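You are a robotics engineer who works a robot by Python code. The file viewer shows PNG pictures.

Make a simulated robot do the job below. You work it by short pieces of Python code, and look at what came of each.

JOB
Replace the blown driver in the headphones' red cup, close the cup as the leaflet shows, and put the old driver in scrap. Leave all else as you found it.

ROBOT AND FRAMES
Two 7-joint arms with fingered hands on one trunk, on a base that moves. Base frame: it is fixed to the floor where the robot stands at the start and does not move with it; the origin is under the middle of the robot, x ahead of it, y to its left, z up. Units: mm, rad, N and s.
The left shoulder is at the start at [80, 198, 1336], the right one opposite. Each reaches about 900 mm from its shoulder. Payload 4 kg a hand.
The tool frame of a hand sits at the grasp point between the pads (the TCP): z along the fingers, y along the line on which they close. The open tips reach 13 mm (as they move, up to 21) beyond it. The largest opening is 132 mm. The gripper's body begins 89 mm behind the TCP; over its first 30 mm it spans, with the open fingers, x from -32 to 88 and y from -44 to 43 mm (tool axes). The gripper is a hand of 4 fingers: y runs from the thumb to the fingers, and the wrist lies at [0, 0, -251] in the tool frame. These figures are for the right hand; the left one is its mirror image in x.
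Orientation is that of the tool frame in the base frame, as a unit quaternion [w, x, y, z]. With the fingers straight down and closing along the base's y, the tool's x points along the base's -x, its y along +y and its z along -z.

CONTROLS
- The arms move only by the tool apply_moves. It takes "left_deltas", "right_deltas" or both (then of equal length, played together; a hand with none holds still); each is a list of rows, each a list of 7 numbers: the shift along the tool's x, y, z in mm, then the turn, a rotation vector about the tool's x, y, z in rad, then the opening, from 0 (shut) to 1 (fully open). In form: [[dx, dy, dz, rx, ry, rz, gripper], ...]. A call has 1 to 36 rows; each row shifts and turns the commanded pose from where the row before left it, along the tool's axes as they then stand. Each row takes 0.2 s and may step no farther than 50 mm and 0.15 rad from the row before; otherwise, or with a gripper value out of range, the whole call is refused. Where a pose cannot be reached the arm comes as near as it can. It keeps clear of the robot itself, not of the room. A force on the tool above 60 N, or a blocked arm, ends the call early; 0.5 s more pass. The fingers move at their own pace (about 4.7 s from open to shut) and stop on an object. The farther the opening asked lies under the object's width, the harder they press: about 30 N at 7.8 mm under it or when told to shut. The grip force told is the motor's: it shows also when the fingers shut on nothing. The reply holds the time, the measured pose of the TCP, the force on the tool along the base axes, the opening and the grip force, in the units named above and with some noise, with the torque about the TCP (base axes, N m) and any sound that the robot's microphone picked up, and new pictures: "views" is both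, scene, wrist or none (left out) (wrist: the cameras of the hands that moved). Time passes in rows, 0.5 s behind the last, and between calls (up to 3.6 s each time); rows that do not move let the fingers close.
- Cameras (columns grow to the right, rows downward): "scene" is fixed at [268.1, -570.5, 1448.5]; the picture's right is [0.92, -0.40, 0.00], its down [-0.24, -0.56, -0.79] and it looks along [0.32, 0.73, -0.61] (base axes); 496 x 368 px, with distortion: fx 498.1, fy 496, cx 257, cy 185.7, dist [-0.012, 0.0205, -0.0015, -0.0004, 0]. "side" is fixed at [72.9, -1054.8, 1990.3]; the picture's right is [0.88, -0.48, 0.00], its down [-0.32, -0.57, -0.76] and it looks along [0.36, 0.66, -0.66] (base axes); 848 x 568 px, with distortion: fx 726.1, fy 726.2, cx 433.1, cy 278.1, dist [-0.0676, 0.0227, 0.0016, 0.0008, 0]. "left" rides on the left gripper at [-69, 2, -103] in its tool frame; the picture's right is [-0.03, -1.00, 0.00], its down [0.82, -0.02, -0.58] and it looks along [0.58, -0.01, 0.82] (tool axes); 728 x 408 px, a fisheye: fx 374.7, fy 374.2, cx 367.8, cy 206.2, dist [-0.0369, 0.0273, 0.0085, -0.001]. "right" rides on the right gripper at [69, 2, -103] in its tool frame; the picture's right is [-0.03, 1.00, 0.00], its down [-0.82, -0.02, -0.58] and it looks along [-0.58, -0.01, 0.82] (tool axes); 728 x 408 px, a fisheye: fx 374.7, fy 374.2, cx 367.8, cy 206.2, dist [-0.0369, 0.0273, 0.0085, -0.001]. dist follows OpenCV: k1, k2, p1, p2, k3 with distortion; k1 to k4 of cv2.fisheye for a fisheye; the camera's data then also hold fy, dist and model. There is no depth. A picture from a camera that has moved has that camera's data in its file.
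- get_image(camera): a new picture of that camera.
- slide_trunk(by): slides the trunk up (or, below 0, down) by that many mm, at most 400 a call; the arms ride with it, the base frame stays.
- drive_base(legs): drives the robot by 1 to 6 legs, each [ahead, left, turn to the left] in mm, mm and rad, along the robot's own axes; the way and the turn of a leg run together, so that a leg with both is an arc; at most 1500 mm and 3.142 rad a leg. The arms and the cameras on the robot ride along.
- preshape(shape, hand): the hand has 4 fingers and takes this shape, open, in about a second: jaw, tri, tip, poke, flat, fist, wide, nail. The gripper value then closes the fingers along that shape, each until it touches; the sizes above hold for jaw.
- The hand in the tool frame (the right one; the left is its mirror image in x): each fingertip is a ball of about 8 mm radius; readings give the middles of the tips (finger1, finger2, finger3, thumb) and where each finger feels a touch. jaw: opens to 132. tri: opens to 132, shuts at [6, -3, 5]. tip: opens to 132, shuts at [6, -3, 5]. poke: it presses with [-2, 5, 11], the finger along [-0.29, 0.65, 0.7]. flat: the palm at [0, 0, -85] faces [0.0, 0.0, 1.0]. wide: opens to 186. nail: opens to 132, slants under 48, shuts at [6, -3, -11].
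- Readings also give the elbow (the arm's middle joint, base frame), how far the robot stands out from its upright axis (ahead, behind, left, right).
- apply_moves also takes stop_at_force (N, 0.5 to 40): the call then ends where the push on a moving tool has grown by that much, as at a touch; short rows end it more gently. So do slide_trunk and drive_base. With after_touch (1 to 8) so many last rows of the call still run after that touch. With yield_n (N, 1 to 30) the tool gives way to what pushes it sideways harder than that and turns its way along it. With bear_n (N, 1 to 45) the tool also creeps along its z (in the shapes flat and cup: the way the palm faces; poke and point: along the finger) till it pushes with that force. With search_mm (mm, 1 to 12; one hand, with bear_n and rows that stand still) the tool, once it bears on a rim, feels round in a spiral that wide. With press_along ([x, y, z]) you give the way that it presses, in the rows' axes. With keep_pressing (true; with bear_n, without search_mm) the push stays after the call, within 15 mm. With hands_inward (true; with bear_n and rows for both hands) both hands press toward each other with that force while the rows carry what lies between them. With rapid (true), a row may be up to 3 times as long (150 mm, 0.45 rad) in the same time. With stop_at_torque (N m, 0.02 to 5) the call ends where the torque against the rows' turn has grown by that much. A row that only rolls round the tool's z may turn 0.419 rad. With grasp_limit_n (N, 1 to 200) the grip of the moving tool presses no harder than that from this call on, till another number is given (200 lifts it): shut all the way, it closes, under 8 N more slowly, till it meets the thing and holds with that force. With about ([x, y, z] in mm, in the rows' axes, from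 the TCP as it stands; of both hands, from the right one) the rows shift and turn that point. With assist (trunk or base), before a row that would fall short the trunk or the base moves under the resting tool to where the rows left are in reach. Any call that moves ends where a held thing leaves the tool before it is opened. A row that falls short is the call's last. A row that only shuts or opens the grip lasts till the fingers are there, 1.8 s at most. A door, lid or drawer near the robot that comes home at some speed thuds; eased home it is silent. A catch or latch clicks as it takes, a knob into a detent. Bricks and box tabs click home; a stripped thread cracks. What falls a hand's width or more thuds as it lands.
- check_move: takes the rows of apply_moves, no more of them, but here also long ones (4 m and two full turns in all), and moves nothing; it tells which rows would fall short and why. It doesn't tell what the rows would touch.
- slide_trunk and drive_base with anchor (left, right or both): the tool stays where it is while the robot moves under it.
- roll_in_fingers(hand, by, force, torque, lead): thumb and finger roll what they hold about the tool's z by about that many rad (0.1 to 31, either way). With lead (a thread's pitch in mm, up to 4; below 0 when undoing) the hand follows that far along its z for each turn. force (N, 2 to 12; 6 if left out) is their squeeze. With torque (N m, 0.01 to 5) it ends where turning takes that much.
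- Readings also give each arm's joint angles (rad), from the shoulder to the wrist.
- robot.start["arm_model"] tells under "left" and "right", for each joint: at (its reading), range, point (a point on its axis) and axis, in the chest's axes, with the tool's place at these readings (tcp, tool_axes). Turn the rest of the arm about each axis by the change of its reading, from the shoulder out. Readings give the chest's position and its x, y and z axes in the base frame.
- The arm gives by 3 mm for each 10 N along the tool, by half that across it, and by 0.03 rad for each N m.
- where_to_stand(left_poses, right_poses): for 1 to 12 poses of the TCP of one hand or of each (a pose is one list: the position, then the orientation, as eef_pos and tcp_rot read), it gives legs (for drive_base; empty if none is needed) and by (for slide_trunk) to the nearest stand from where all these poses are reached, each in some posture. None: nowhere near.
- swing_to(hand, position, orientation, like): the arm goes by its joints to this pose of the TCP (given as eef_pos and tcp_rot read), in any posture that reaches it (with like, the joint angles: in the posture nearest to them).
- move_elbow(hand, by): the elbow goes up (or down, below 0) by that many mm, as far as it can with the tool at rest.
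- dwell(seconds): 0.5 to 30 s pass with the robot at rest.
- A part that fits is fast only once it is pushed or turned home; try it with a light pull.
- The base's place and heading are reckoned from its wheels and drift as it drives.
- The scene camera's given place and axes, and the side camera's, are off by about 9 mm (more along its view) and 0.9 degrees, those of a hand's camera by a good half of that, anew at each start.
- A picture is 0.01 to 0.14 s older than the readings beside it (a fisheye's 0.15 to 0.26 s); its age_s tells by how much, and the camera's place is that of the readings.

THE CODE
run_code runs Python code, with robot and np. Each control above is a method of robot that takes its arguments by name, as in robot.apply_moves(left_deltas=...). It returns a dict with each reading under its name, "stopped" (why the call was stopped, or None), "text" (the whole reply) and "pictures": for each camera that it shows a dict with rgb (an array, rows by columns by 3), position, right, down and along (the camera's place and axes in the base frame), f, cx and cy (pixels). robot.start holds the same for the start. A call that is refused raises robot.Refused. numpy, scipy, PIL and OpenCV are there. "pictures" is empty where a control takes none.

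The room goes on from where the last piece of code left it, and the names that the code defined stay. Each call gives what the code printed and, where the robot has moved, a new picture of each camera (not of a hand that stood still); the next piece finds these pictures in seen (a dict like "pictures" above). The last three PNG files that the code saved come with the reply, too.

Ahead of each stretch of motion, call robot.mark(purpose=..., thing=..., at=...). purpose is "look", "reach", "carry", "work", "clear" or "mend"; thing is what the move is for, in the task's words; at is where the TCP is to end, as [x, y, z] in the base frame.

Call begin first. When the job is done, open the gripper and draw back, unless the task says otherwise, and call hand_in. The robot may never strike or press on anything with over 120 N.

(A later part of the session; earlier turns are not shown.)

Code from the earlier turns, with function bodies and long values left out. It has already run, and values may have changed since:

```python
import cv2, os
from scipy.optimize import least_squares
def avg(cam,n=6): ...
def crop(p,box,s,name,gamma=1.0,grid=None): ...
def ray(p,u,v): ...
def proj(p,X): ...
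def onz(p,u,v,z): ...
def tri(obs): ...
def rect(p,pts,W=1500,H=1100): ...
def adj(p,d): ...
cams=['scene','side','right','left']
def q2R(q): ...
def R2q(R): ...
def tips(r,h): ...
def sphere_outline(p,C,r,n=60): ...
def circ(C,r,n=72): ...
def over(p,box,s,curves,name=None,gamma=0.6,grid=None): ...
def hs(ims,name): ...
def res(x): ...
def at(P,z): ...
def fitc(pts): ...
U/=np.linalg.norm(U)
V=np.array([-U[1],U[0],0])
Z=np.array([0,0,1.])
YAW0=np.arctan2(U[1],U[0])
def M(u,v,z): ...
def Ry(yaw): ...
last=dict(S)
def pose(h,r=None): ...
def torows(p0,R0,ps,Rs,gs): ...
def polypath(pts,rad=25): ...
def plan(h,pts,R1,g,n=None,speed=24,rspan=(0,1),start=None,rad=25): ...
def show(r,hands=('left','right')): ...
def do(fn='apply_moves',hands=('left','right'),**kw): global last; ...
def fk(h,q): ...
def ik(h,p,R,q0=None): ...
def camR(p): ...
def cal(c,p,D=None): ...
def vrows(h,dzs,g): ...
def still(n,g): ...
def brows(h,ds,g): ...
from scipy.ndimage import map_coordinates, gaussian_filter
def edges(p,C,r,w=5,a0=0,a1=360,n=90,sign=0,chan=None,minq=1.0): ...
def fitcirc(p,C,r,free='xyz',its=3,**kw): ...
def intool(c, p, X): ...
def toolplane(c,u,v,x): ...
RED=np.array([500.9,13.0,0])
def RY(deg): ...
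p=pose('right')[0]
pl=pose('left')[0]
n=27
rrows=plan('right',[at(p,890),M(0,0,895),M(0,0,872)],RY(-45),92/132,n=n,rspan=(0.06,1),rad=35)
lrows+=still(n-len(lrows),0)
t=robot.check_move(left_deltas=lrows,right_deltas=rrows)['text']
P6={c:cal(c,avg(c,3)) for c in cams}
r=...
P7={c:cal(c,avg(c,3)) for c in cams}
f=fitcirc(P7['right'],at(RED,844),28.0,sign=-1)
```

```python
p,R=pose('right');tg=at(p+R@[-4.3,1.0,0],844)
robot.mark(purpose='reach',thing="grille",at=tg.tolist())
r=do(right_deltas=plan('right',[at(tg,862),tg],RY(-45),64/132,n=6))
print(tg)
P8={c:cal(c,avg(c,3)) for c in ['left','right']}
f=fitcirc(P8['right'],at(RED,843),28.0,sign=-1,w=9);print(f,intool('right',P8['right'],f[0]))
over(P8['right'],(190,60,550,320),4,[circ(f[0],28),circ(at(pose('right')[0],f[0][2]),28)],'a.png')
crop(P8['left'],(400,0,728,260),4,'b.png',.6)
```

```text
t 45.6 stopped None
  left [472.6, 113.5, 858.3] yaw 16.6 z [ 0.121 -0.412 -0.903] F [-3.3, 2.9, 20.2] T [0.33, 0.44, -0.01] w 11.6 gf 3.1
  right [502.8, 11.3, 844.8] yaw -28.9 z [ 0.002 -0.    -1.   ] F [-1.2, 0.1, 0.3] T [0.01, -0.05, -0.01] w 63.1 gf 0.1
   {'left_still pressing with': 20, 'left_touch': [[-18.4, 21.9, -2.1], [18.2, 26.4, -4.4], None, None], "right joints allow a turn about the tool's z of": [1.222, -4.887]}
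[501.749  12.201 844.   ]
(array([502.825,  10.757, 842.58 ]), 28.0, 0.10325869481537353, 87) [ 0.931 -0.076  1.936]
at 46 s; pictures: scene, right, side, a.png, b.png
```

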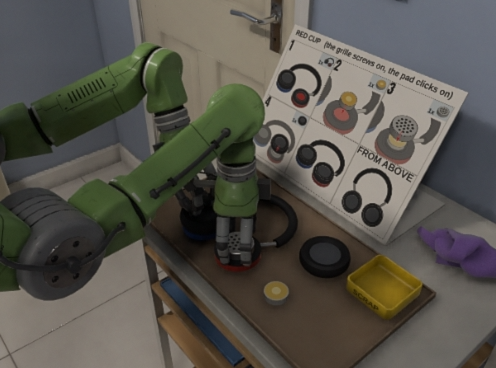

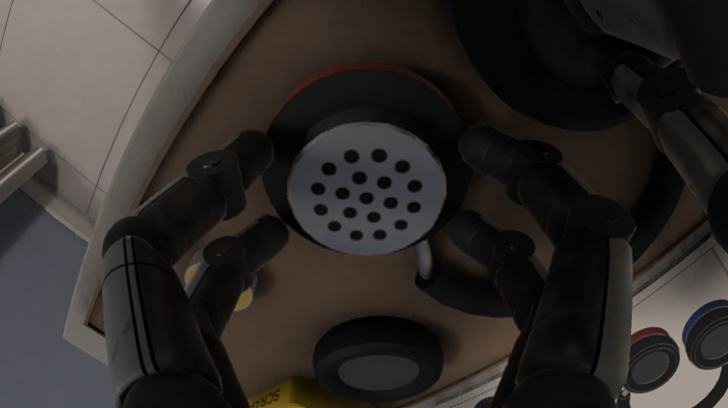

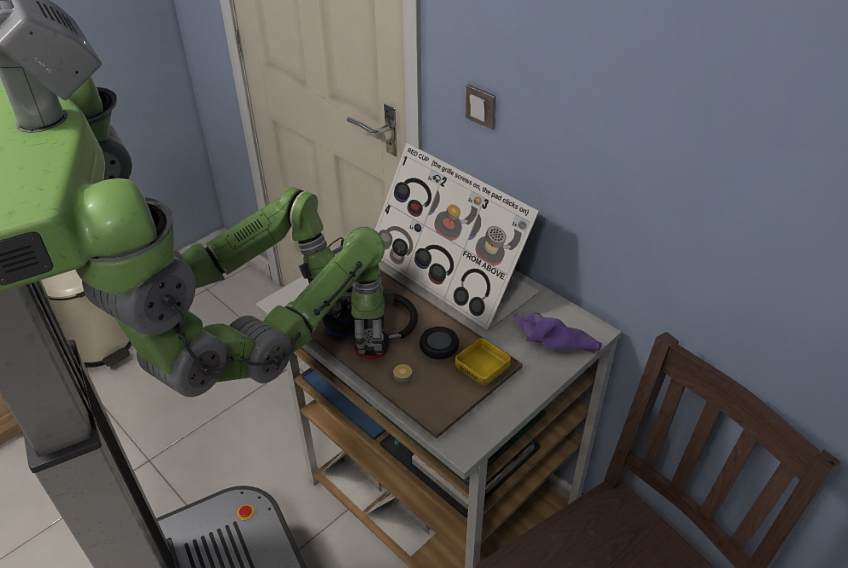

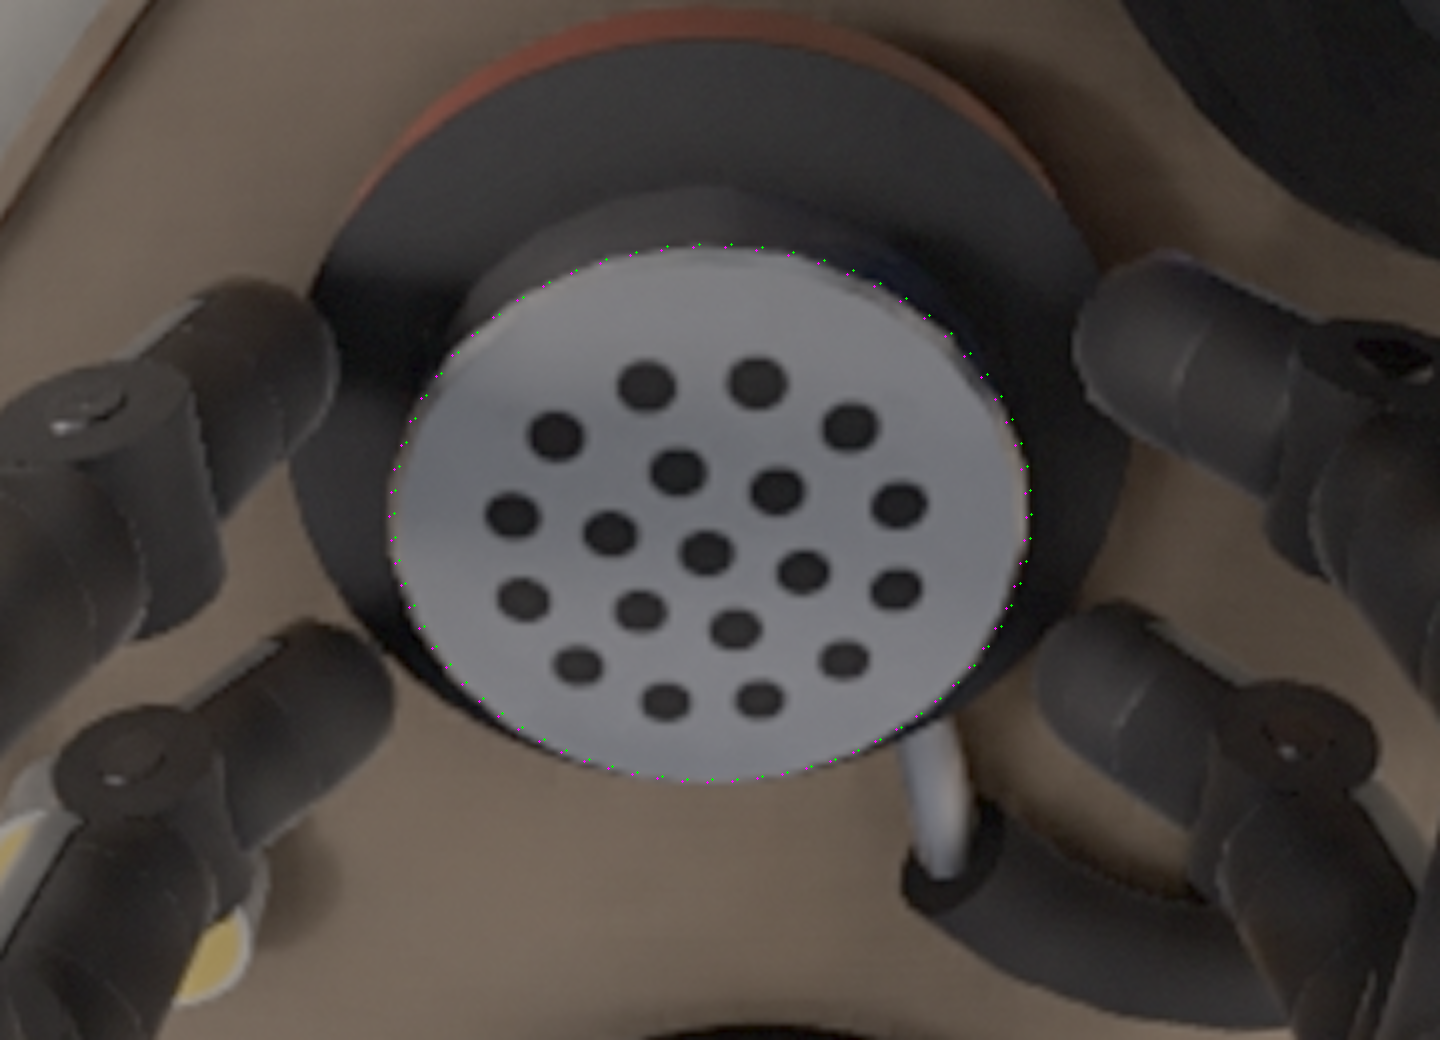

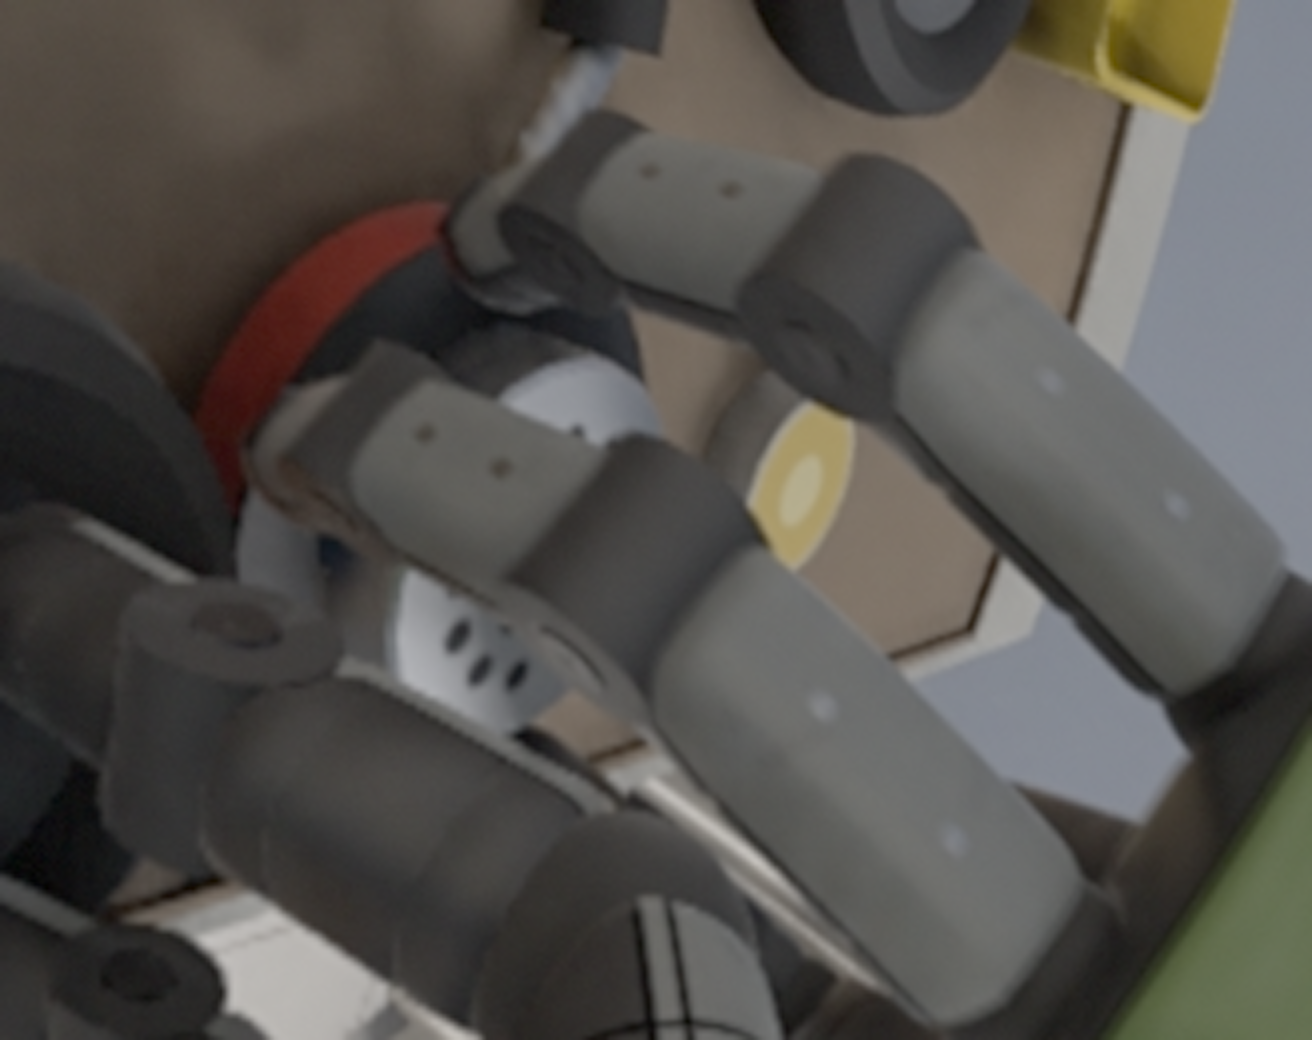

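```python
GG=0.22
robot.mark(purpose='reach',thing="grille",at=(pose('right')[0]-[0,0,1.7]).tolist())
r=do(right_deltas=vrows('right',[-1.7],GG)+still(4,GG),grasp_limit_n=28)
print(r['right_fingertips']);G0=last;P9={c:cal(c,avg(c,3)) for c in ['left','right']}
f=fitcirc(P9['right'],at(RED,843),28.0,sign=-1,w=9);print(f,intool('right',P9['right'],f[0]))
def turn(degs,pitch,g): # + = anticlockwise from above
    return [[0,0,-pitch*d/360,0,0,-float(np.radians(d)),g] for d in degs]
robot.mark(purpose='work',thing="grille (unscrew it)",at=pose('right')[0].tolist())
r=do(right_deltas=turn([4,8,12,14,14,12,6],2,GG),stop_at_torque=0.9)
print(r['right_fingertips'])
P10={c:cal(c,avg(c,3)) for c in ['left','right']}
f=fitcirc(P10['right'],at(RED,843),28.0,sign=-1,w=9);print(f,intool('right',P10['right'],f[0]))
hs([crop(P9['right'],(240,60,500,300),3,None,.6),crop(P10['right'],(240,60,500,300),3,None,.6)],'a.png')
crop(P10['left'],(400,0,728,300),3,'b.png',.6)
```

```text
t 47.7 stopped None
  left [472.6, 113.5, 858.3] yaw 16.6 z [ 0.121 -0.412 -0.903] F [-2.6, 2.3, 19.0] T [0.37, 0.44, -0.01] w 11.7 gf 3.4
  right [503.6, 12.9, 842.3] yaw -28.7 z [ 0.004 -0.001 -1.   ] F [0.8, -1.0, 0.3] T [0.02, 0.0, 0.08] w 40.2 gf 27.5
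   {'left_mean force': [-2.01, 3.07, 19.55], 'left_still pressing with': 20, 'left_touch': [[-17.8, 22.2, -2.3], [18.2, 26.9, -3.9], None, None], 'right_mean force': [-0.64, 0.15, 0.18], 'right_touch': [[15.7, 23.8, 3.5], [-16.0, 21.3, 4.7], [-15.6, -21.1, 4.4], [16.5, -22.7, 3.3]], "right joints allow a turn about the tool's z of": [1.222, -4.887]}
[[19.2, 27.5, 3.8], [-17.9, 25.6, 3.7], [-18.4, -26.0, 3.5], [18.5, -26.1, 3.8]]
(array([503.028,  10.65 , 841.867]), 28.0, 0.09534689244240191, 80) [ 1.051  0.027 -0.039]
t 49.8 stopped None
  left [472.7, 113.4, 858.2] yaw 16.5 z [ 0.121 -0.414 -0.902] F [-1.1, 2.6, 18.4] T [0.29, 0.44, -0.05] w 10.9 gf 2.7
  right [502.7, 12.8, 842.4] yaw 41.4 z [ 0.001 -0.004 -1.   ] F [-0.3, 1.1, -0.4] T [0.0, -0.01, -0.01] w 40.2 gf 28.0
   {'left_still pressing with': 20, 'left_touch': [[-18.6, 23.4, -2.2], [18.0, 27.4, -3.7], None, None], 'right_touch': [[15.8, 23.0, 4.2], [-15.7, 20.6, 5.0], [-15.5, -21.0, 3.9], [17.6, -22.2, 4.1]], "right joints allow a turn about the tool's z of": [2.443, -3.665]}
[[19.2, 27.5, 3.8], [-17.9, 25.6, 3.7], [-18.4, -26.0, 3.5], [18.5, -26.1, 3.8]]
(array([502.524,  11.36 , 843.047]), 28.0, 0.16447319002199734, 84) [0.711 0.094 0.157]
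at 50 s; pictures: scene, right, side, a.png, b.png
```

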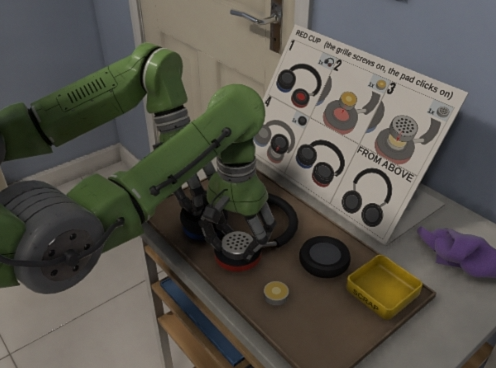

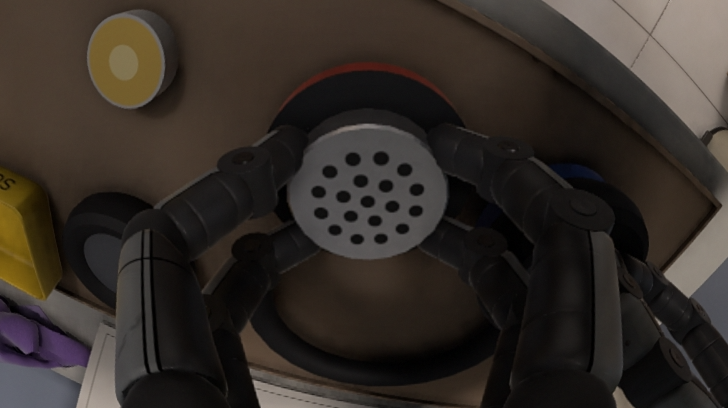

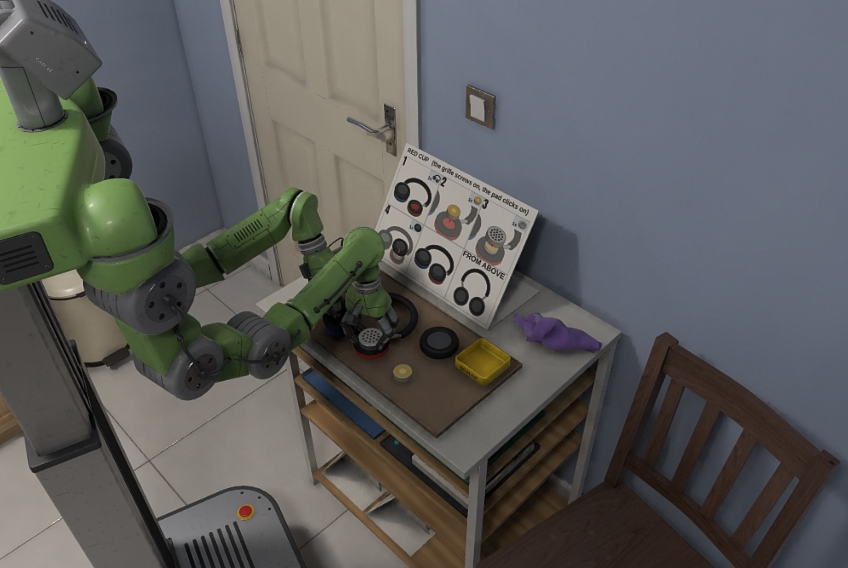

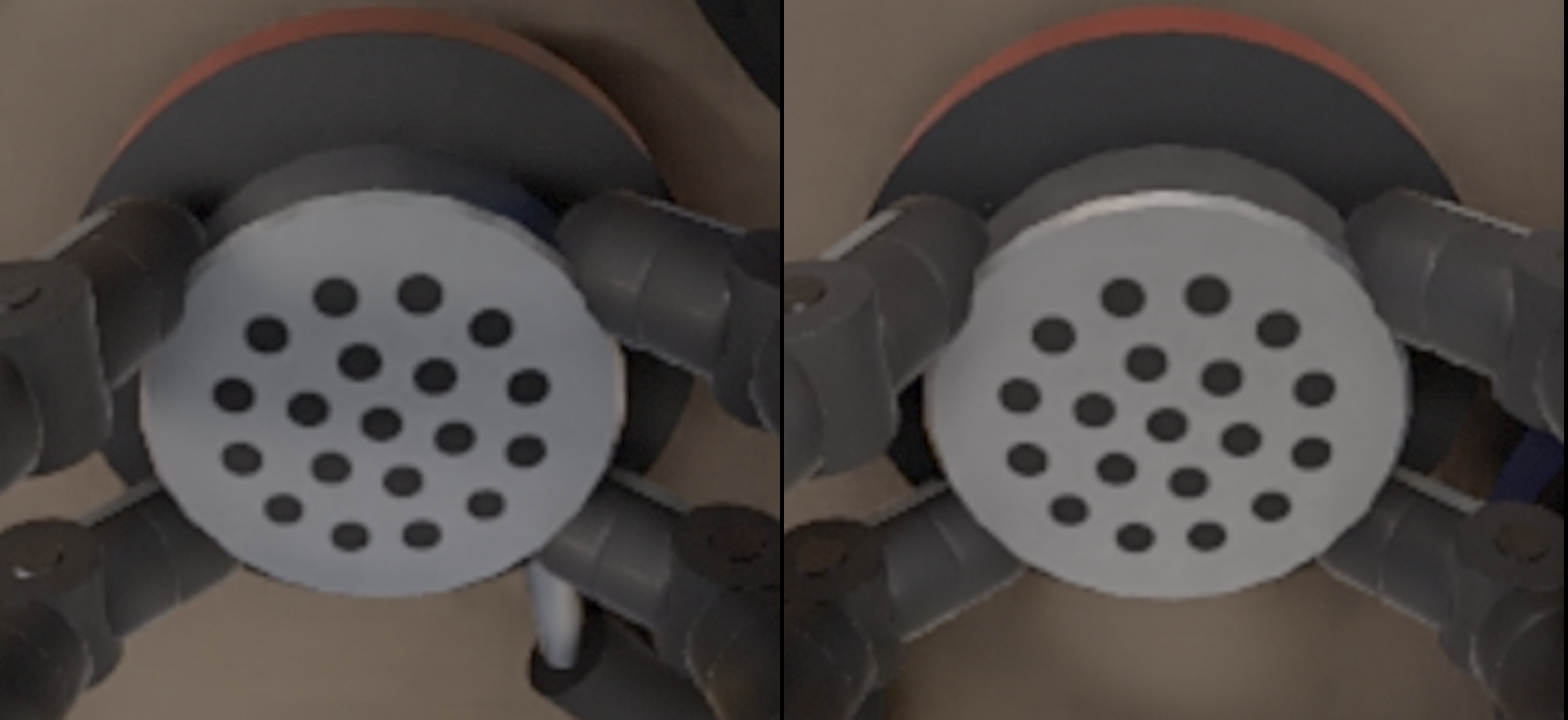

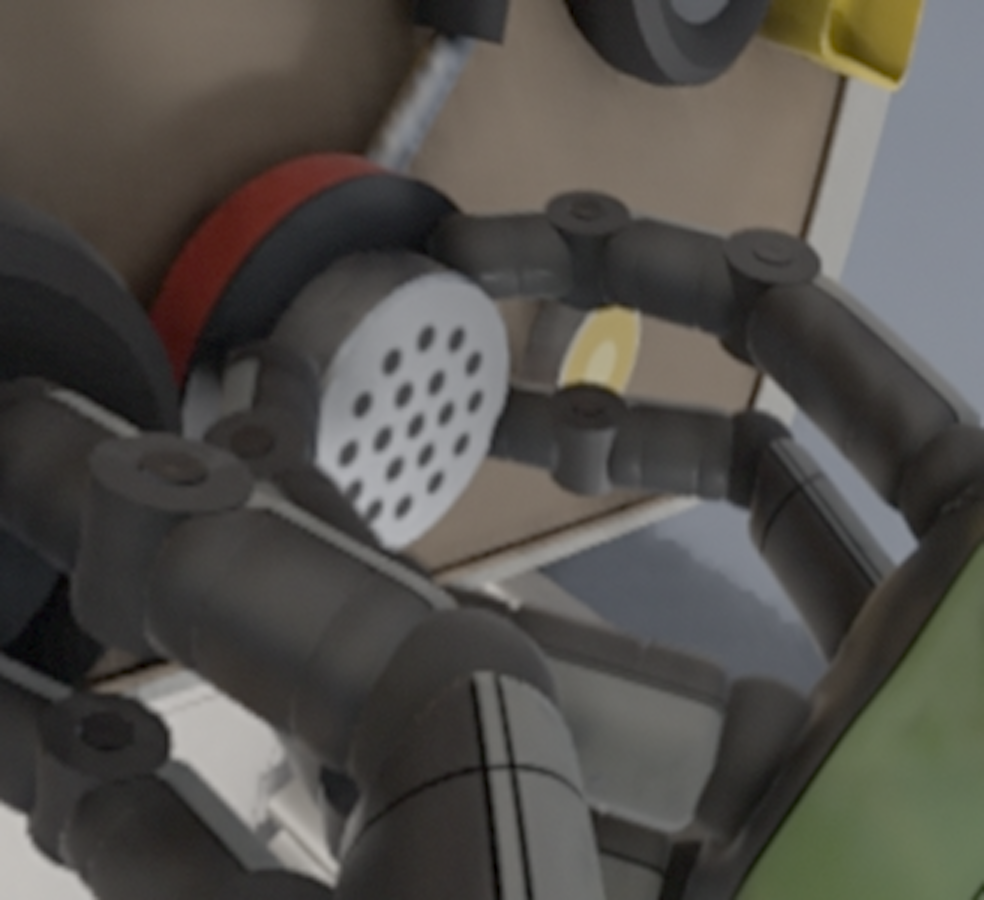

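```python
r=do(right_deltas=turn([8,16]+[21]*7+[16,8],2,GG),stop_at_torque=0.6)
G1=last
if not r['stopped']:
    r=do(right_deltas=vrows('right',[1]*4,GG),stop_at_force=3)
P11={c:cal(c,avg(c,3)) for c in ['left','right']}
f=fitcirc(P11['right'],at(RED,845),28.0,sign=-1,w=9);print(f,intool('right',P11['right'],f[0]))
hs([crop(P10['right'],(240,60,500,300),3,None,.6),crop(P11['right'],(240,60,500,300),3,None,.6)],'a.png')
crop(P11['left'],(400,0,728,300),3,'b.png',.6)
```

```text
t 54.8 stopped None
  left [472.1, 113.7, 858.5] yaw 16.7 z [ 0.122 -0.41  -0.904] F [-2.1, 2.6, 19.4] T [0.4, 0.42, -0.01] w 11.1 gf 3.0
  right [503.3, 11.5, 842.3] yaw -123.4 z [ 0.    -0.004 -1.   ] F [0.5, -0.6, -0.8] T [-0.12, -0.09, -0.03] w 40.5 gf 28.1
   {'left_still pressing with': 20, 'left_touch': [[-18.2, 22.5, -2.3], [17.8, 27.0, -4.1], None, None], 'right_touch': [[16.1, 23.1, 4.4], [-16.0, 21.0, 3.5], [-15.4, -20.8, 2.8], [16.3, -22.4, 3.0]], "right joints allow a turn about the tool's z of": [5.934, -0.349]}
t 56.0 stopped stopped in row 4 (right hand): the force on the tool changed by as much as was asked; the commanded pose now lies on the row's line, as far along as the tool got
  left [472.1, 113.7, 858.5] yaw 16.7 z [ 0.122 -0.41  -0.904] F [-2.1, 0.6, 19.0] T [0.33, 0.4, 0.03] w 11.1 gf 2.9
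  right [503.3, 11.6, 842.6] yaw -123.4 z [ 0.003 -0.001 -1.   ] F [0.6, 1.7, -4.3] T [-0.12, -0.05, -0.01] w 40.7 gf 28.0
   {'left_still pressing with': 20, 'left_touch': [[-18.1, 22.0, -1.5], [17.4, 27.2, -3.8], None, None], 'right_touch': [[16.0, 22.9, 3.6], [-15.5, 21.4, 4.5], [-15.1, -20.8, 2.7], [15.6, -22.7, 3.2]], "right joints allow a turn about the tool's z of": [5.934, -0.349], 'stopped in row 4 (right hand)': "the force on the tool changed by as much as was asked; the commanded pose now lies on the row's line, as far along as the tool got"}
(array([500.997,   9.813, 842.614]), 28.0, 0.11424551375085201, 85) [-1.589  0.244  1.966]
at 56 s; pictures: scene, right, side, a.png, b.png
```

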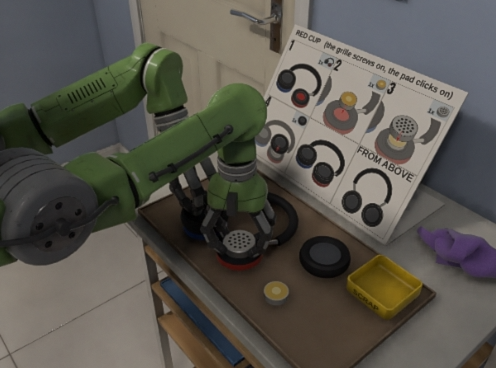

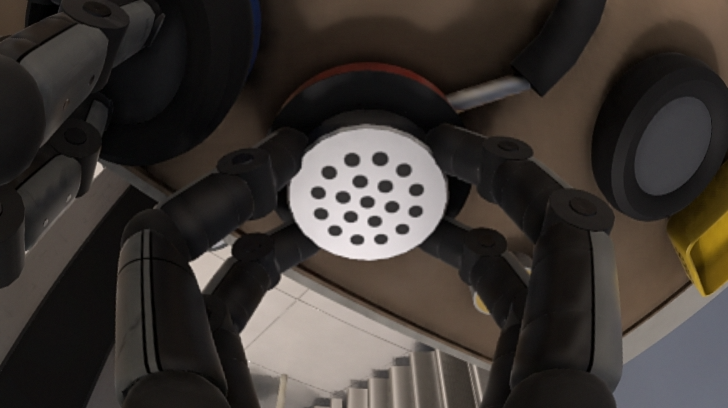

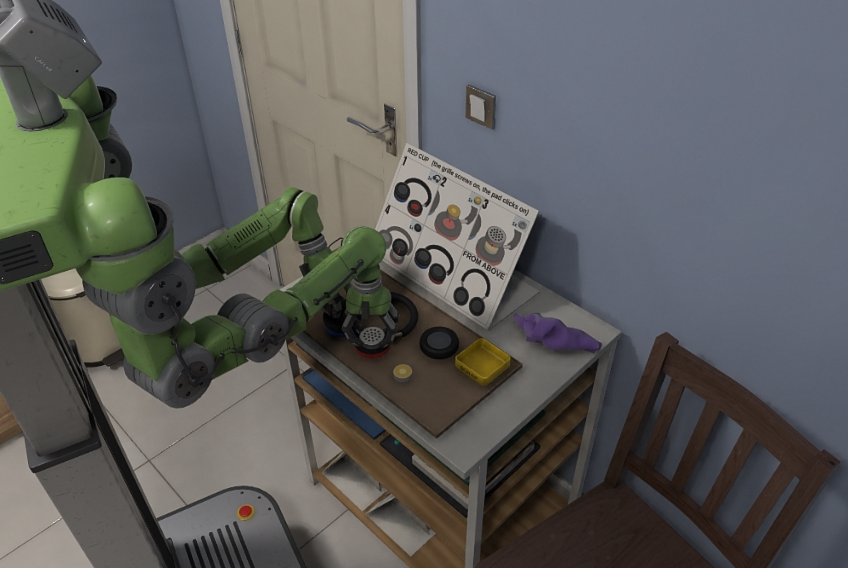

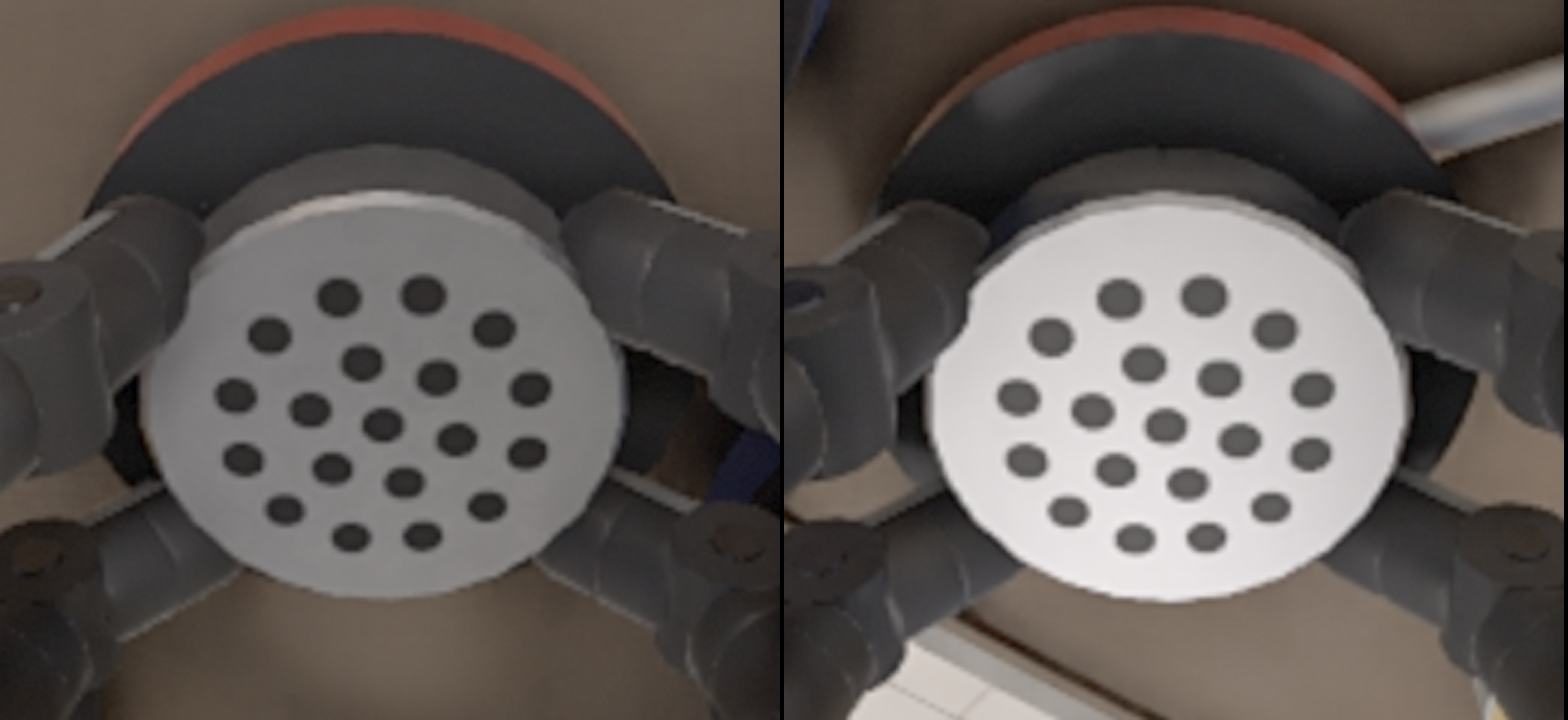

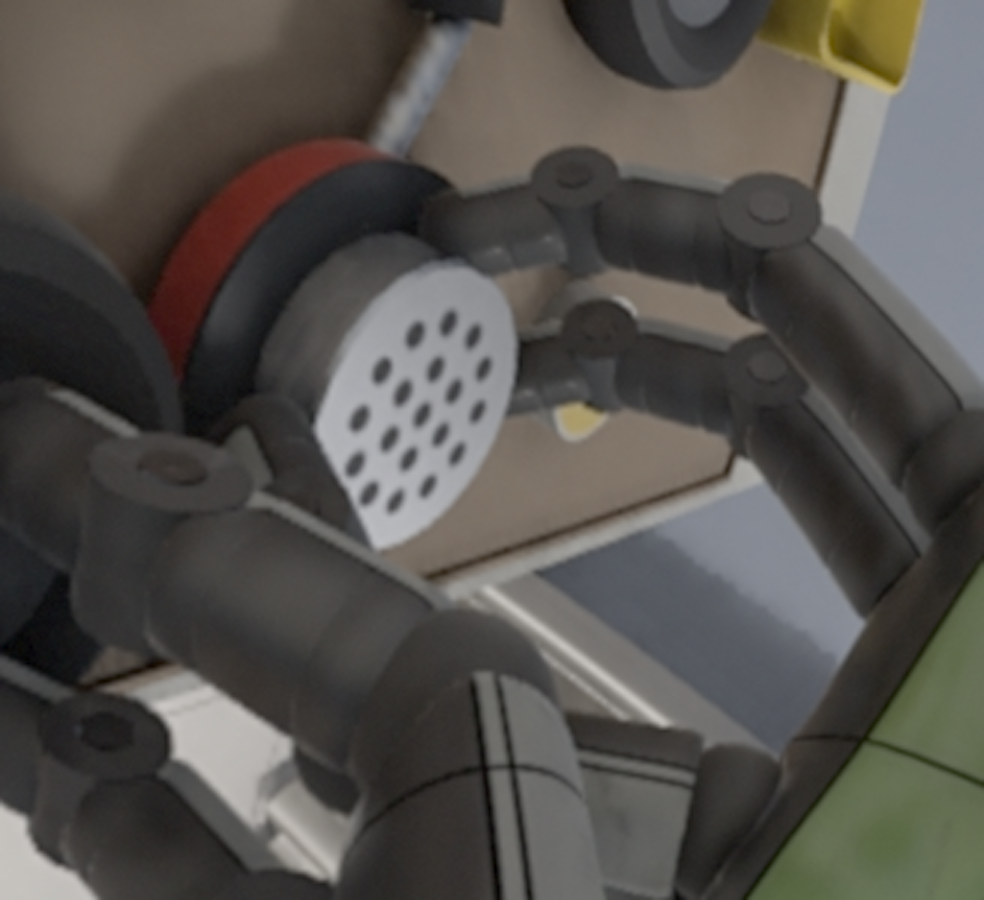

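```python
def holes(p,C,free_z=True,ang0=None):
    # fit the grille's hole pattern: centre, angle (mod 60 deg)
    g=gaussian_filter(p['rgb'].mean(2).astype(np.float32),0.7)
    xs=np.arange(-27,27.01,0.25);X,Y=np.meshgrid(xs,xs);W=np.stack([X.ravel()+C[0],Y.ravel()+C[1],0*X.ravel()+C[2]],1)
    uv=proj(p,W);T=map_coordinates(g,uv[:,::-1].T,order=1).reshape(X.shape).astype(np.float32)
    bg=cv2.morphologyEx(T,cv2.MORPH_CLOSE,cv2.getStructuringElement(cv2.MORPH_ELLIPSE,(29,29)))
    m=((T/bg)<0.62).astype(np.uint8);n,lab,st,ce=cv2.connectedComponentsWithStats(m)
    pts=[np.array([xs[0]+c[0]*.25+C[0],xs[0]+c[1]*.25+C[1],C[2]]) for s,c in zip(st[1:],ce[1:]) if 200<s[4]<480 and abs(s[2]-s[3])<4 and s[4]>0.68*s[2]*s[3]]
    if len(pts)<5: return None
    pts=np.array(pts);uv=proj(p,pts)
    def pat(x):
        a=x[3]+np.r_[0,np.arange(6)*np.pi/3,np.arange(12)*np.pi/6];r=np.r_[0,[HR]*6,[2*HR]*12]
        return np.stack([x[0]+r*np.cos(a),x[1]+r*np.sin(a),0*a+(x[2] if free_z else C[2])],1)
    c0=pts[np.argmin(np.linalg.norm(pts-C,axis=1))];best=None
    for a0 in np.radians(np.arange(0,60,10)):
        def f(x):
            q=proj(p,pat(x));d=uv[:,None]-q[None];i=np.argmin((d**2).sum(2),1);return d[np.arange(len(uv)),i].ravel()
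        s=least_squares(f,[*c0,a0],loss='soft_l1')
        if best is None or s.cost<best.cost:best=s
    return best.x[:3],round(float(np.degrees(best.x[3])%60),1),len(pts),round(float(best.fun.std()),2)
HR=9.0
for nm,P in [('6',P6),('7',P7),('8',P8),('9',P9),('10',P10),('11',P11)]:
    h=holes(P['right'],np.array([502.5,11,843]));print(nm,h,intool('right',P['right'],h[0]),holes(P['left'],np.array([502.,12,844])))
robot.mark(purpose='work',thing="grille (unscrew it)",at=pose('right')[0].tolist())
GO=56/132
r=do(right_deltas=vrows('right',[-2.5],GG)+still(1,GO)+turn([-10,-20]+[-23]*9+[-20,-10],0,GO))
P12={c:cal(c,avg(c,3)) for c in ['left','right']}
h=holes(P12['right'],np.array([502.5,11,843]));print(h,intool('right',P12['right'],h[0]))
```

```text
6 (array([504.606,   9.532, 836.007]), 46.4, 19, 0.11) [-6.848  0.823 37.044] None
7 (array([505.215,   8.01 , 836.255]), 46.5, 19, 0.13) [-7.465  1.098 37.26 ] None
8 (array([506.123,   8.826, 838.301]), 46.5, 19, 0.15) [-2.862 -0.19   6.238] None
9 (array([506.2  ,   8.872, 837.93 ]), 46.6, 19, 0.16) [-2.566 -0.015  3.916] None
10 (array([504.953,  13.667, 839.453]), 56.3, 19, 0.15) [-2.637  0.229  3.75 ] (array([499.685,   3.085, 839.496]), 56.1, 17, 0.17)
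11 (array([500.267,   8.97 , 841.015]), 11.8, 19, 0.15) [-2.691  0.091  3.567] (array([502.647,   3.008, 840.209]), 11.9, 19, 0.18)
t 60.9 stopped None
  left [472.2, 113.4, 858.1] yaw 16.6 z [ 0.123 -0.412 -0.903] F [-1.4, 0.3, 20.5] T [0.43, 0.42, 0.0] w 10.3 gf 2.9
  right [503.7, 11.7, 842.5] yaw -30.6 z [ 0.005  0.003 -1.   ] F [0.2, 0.3, -0.3] T [0.0, -0.05, -0.04] w 56.1 gf 0.1
   {'left_still pressing with': 20, 'left_touch': [[-18.5, 21.7, -1.9], [17.9, 26.0, -3.9], None, None], 'right_touch': [None, [-15.6, 30.0, 5.3], None, None], "right joints allow a turn about the tool's z of": [1.222, -4.887]}
(array([512.357,  10.919, 838.641]), 14.3, 19, 0.14) [-7.91   5.558  4.124]
at 61 s; pictures: scene, right, side
```

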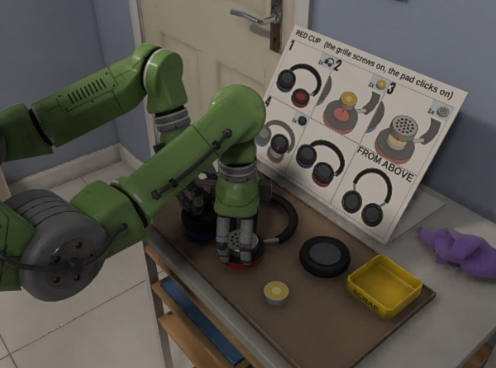

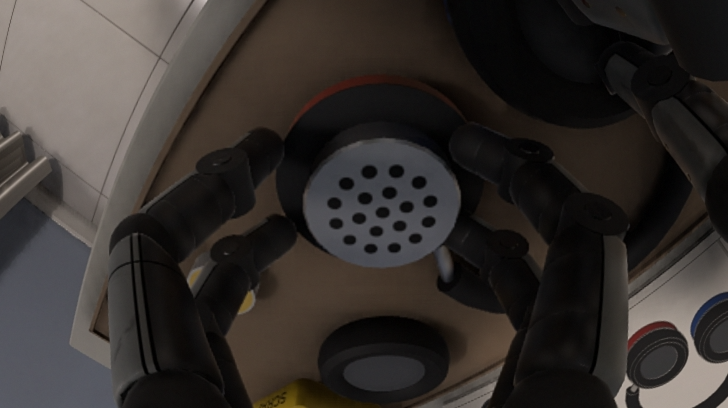

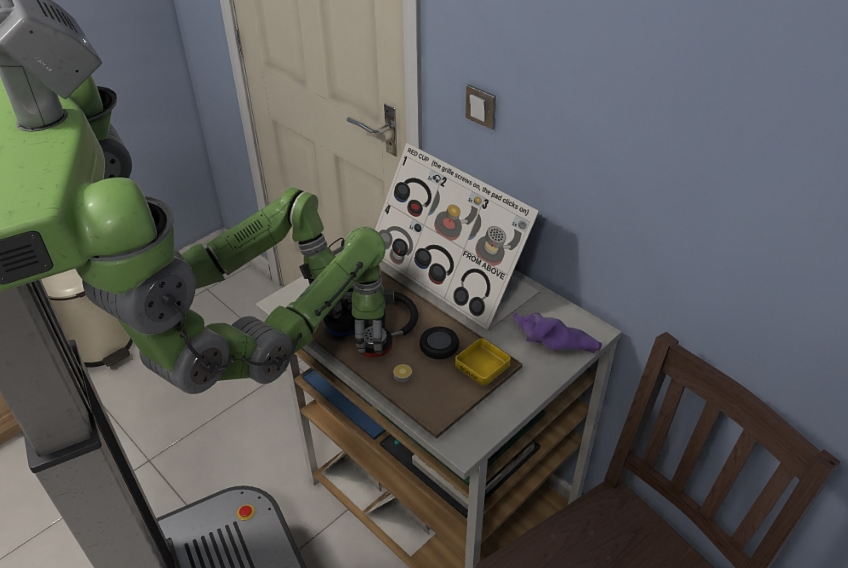

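```python
HR=8.66
P13={c:cal(c,avg(c,3)) for c in cams}
for nm,P in [('9',P9),('10',P10),('11',P11),('12',P12),('13',P13)]:
    c0=np.array([502.5,11,843]) if int(nm)<12 else np.array([509,13,843.])
    h=holes(P['right'],c0);print(nm,h,intool('right',P['right'],h[0]),holes(P['left'],c0))
hs([crop(P[ 'left'],(200,0,728,300),1.5,None,.6,40) for P in (P8,P13)],'a.png')
hs([crop(P['scene'],(160,160,310,290),5,None,.6,20) for P in (P7,P13)],'b.png')
print(last['left_fingertips'],G0['left_fingertips'])
```

```text
9 (array([503.718,  10.301, 842.113]), 46.6, 19, 0.16) [ 0.277  0.052 -0.281] None
10 (array([502.774,  11.837, 843.645]), 56.3, 19, 0.15) [ 0.209  0.286 -0.441] (array([500.667,   9.802, 843.885]), 56.1, 17, 0.17)
11 (array([501.878,  11.331, 845.193]), 11.8, 19, 0.15) [ 0.157  0.154 -0.617] (array([503.505,   9.583, 844.48 ]), 11.9, 19, 0.19)
12 (array([509.646,  12.335, 842.839]), 14.3, 19, 0.14) [-4.865  5.414 -0.081] None
13 (array([509.449,  12.269, 842.844]), 14.2, 19, 0.14) [-4.706  5.255 -0.079] None
[[-17.6, 0.0, 3.1], [18.0, 4.2, -1.1], [18.1, -7.4, 4.7], [-17.4, -14.0, 3.7]] [[-17.9, 0.0, 2.5], [18.6, 3.7, -0.4], [18.1, -7.4, 4.7], [-17.4, -14.0, 3.7]]
at 64 s; pictures: a.png, b.png
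```

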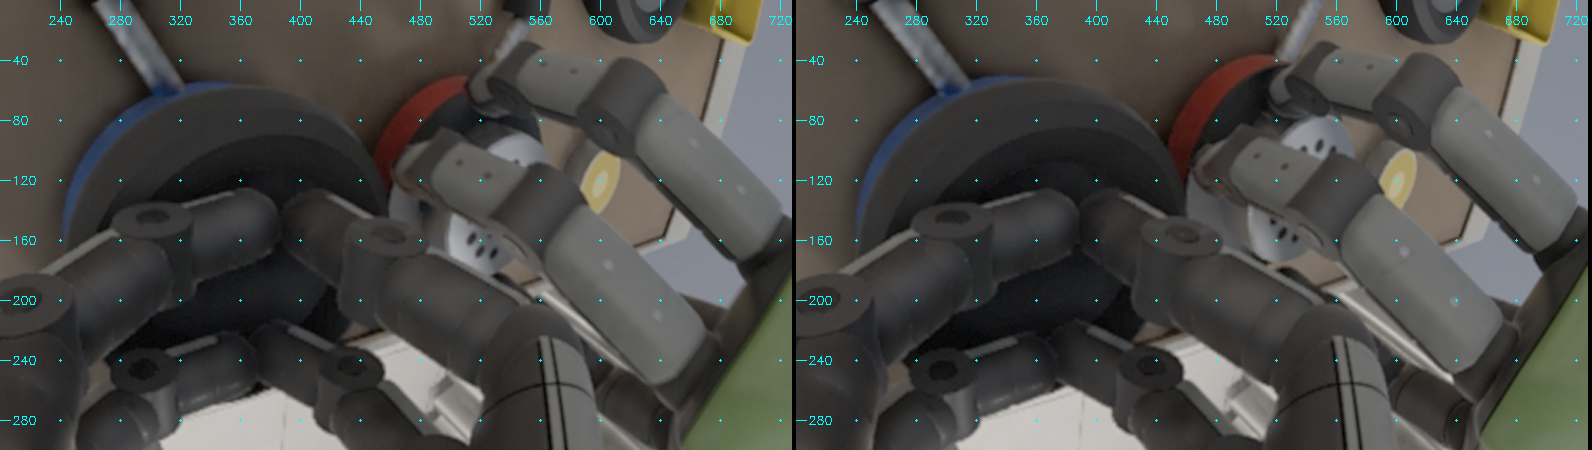

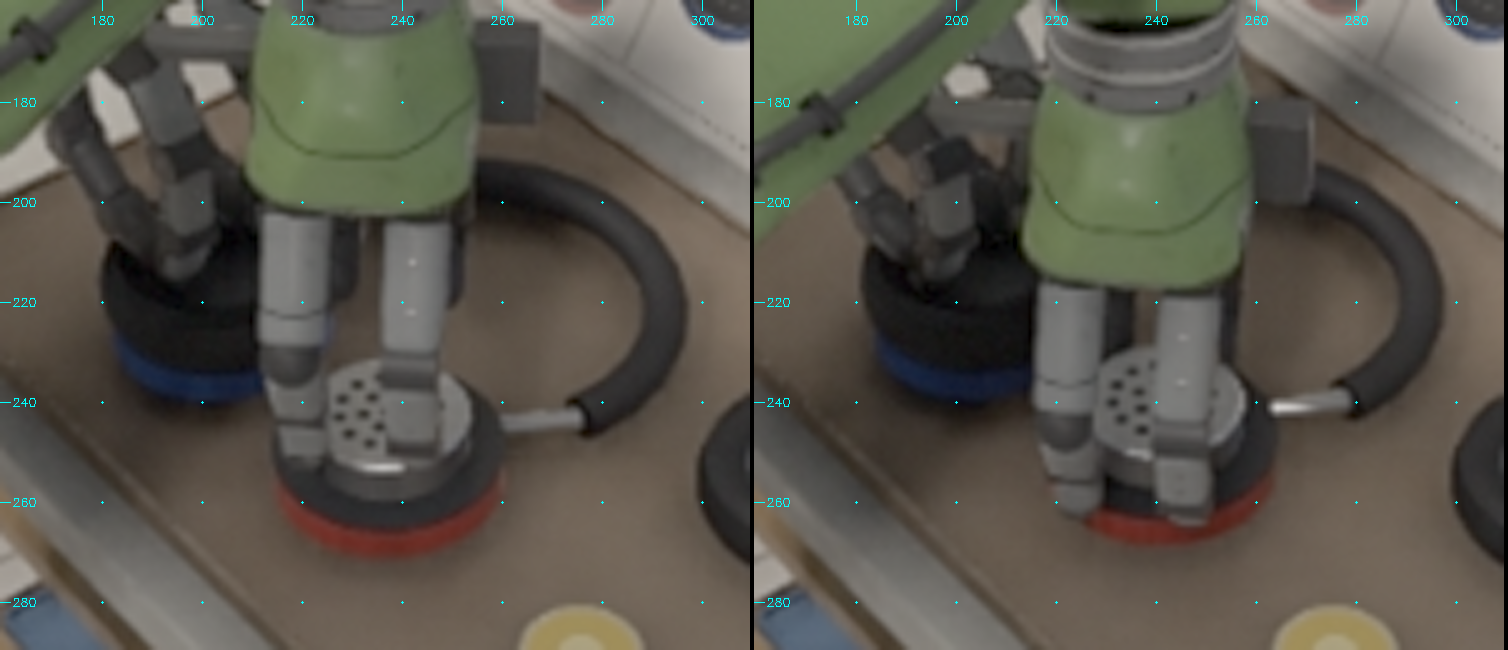

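```python
robot.mark(purpose='reach',thing="grille",at=(pose('right')[0]+pose('right')[1]@[-4.9,5.1,0]).tolist())
r=do(right_deltas=[[-2.4,2.5,0,0,0,0,GO]]*2)
GC=np.array([509.5,12.3,843.])
def look(n=2,cs=('left','right')):
    global GC
    P={c:cal(c,avg(c,n)) for c in cs}
    h=holes(P['right'],GC)
    if h: print('grille',h,'in tool',intool('right',P['right'],h[0]),'left:',holes(P['left'],GC))
    return P
P14=look()
```

```text
t 64.9 stopped None
  left [472.2, 113.4, 858.0] yaw 16.6 z [ 0.123 -0.412 -0.903] F [-0.2, 0.4, 20.1] T [0.41, 0.41, -0.01] w 10.9 gf 2.6
  right [510.8, 14.0, 842.0] yaw -30.3 z [ 0.002  0.001 -1.   ] F [-0.2, -0.2, 0.9] T [-0.02, 0.0, 0.0] w 56.1 gf 0.1
   {'left_still pressing with': 20, 'left_touch': [[-19.4, 21.6, -1.4], [18.4, 26.5, -3.9], None, None], "right joints allow a turn about the tool's z of": [1.222, -4.887]}
grille (array([511.045,  12.273, 843.54 ]), 14.3, 19, 0.15) in tool [-0.768  0.807  0.3  ] left: None
at 65 s; pictures: scene, right, side
```

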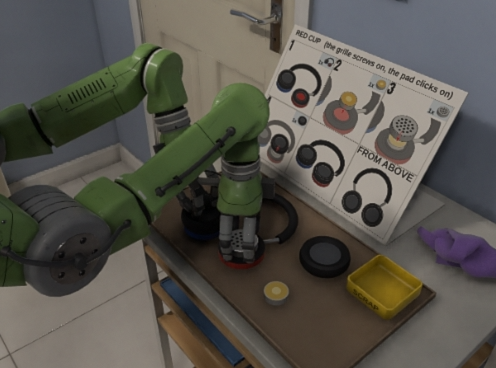

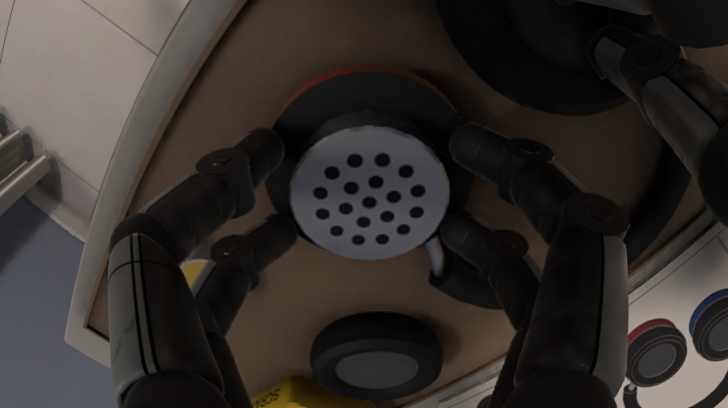

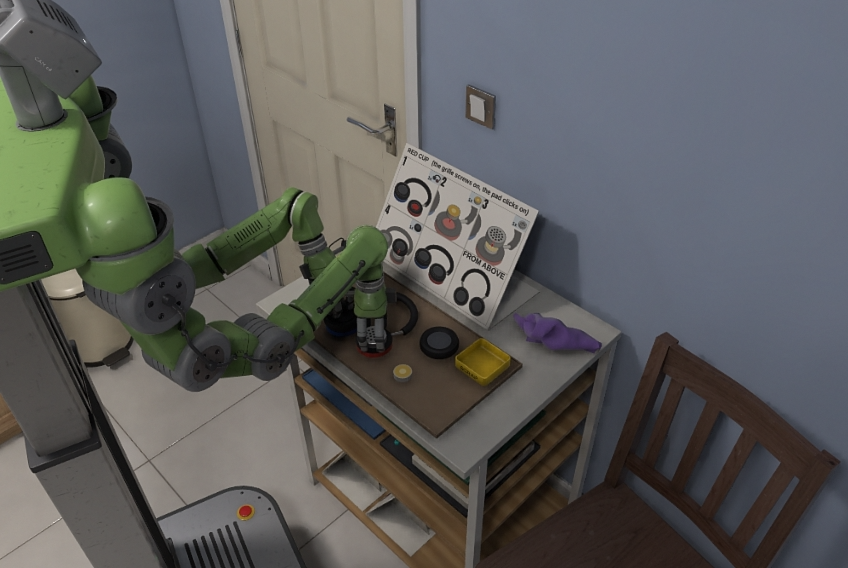

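```python
P15=look()
```

```text
grille (array([511.063,  12.304, 843.595]), 14.3, 19, 0.14) in tool [-0.774  0.842  0.243] left: None
at 67 s; pictures: none, as the robot has not moved
```

```python
robot.mark(purpose='work',thing="grille (unscrew it)",at=pose('right')[0].tolist())
r=do(right_deltas=[[-0.6,0.5,0,0,0,0,GG]]+still(3,GG),grasp_limit_n=20)
r=do(right_deltas=turn([5,10]+[15.7]*15+[10,5],1.5,GG),stop_at_torque=0.6)
G2=last;P16=look()
if not r['stopped']:
    r=do(right_deltas=vrows('right',[1]*5,GG),stop_at_force=3)
P17=look()
hs([crop(P16['right'],(240,40,500,300),3,None,.6),crop(P17['right'],(240,40,500,300),3,None,.6)],'a.png')
crop(P17['left'],(400,0,728,300),3,'b.png',.6)
```

```text
t 68.8 stopped None
  left [472.2, 113.4, 858.0] yaw 16.5 z [ 0.123 -0.412 -0.903] F [-0.1, 0.6, 20.2] T [0.41, 0.44, 0.01] w 10.9 gf 3.3
  right [509.7, 14.9, 842.3] yaw -30.5 z [ 0.005  0.003 -1.   ] F [0.4, 0.3, 0.4] T [0.02, -0.03, -0.04] w 39.3 gf 14.0
   {'left_mean force': [-0.51, -0.01, 20.19], 'left_still pressing with': 20, 'left_touch': [[-19.4, 21.5, -2.5], [17.8, 26.0, -3.9], None, None], 'right_mean force': [0.64, 0.31, 0.51], 'right_touch': [[15.8, 22.7, 5.8], [-15.7, 21.6, 4.7], [-16.3, -22.1, 4.5], [16.1, -21.6, 4.8]], "right joints allow a turn about the tool's z of": [1.222, -4.887]}
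t 72.9 stopped None
  left [471.4, 112.8, 858.6] yaw 16.8 z [ 0.125 -0.41  -0.904] F [0.1, 0.6, 20.1] T [0.41, 0.36, 0.05] w 11.1 gf 2.9
  right [510.8, 14.1, 843.1] yaw -125.2 z [ 0.004 -0.003 -1.   ] F [0.1, -0.2, 0.2] T [0.02, 0.02, -0.03] w 39.3 gf 14.1
   {'left_still pressing with': 20, 'left_touch': [[-17.9, 21.6, -2.1], [18.2, 25.7, -4.2], None, None], 'right_touch': [[15.4, 22.0, 4.5], [-15.4, 22.2, 3.9], [-16.5, -22.0, 5.0], [17.3, -22.0, 4.4]], "right joints allow a turn about the tool's z of": [5.934, -0.349]}
grille (array([508.773,  12.891, 843.692]), 39.3, 19, 0.13) in tool [-0.571  0.12  -1.006] left: (array([511.326,  11.46 , 843.976]), 38.5, 17, 0.11)
t 74.9 stopped stopped in row 5 (right hand): the force on the tool changed by as much as was asked; the commanded pose now lies on the row's line, as far along as the tool got
  left [471.3, 113.1, 858.6] yaw 16.8 z [ 0.128 -0.411 -0.903] F [-0.7, 0.8, 20.2] T [0.42, 0.34, 0.06] w 11.5 gf 3.0
  right [510.5, 14.8, 844.1] yaw -125.3 z [ 0.003 -0.005 -1.   ] F [-0.7, 0.4, -1.1] T [-0.03, -0.04, 0.01] w 39.1 gf 19.8
   {'left_still pressing with': 20, 'left_touch': [[-17.9, 21.5, -2.5], [18.0, 25.4, -3.8], None, None], 'right_touch': [[16.1, 22.2, 4.0], [-16.0, 21.0, 4.1], [-16.5, -21.7, 4.4], [17.2, -22.1, 5.1]], "right joints allow a turn about the tool's z of": [5.934, -0.349], 'stopped in row 5 (right hand)': "the force on the tool changed by as much as was asked; the commanded pose now lies on the row's line, as far along as the tool got"}
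grille (array([508.029,  13.418, 846.173]), 39.1, 19, 0.15) in tool [-0.461 -0.085 -1.038] left: (array([511.207,  12.2  , 845.599]), 39.4, 17, 0.17)
at 75 s; pictures: scene, right, side, a.png, b.png
```

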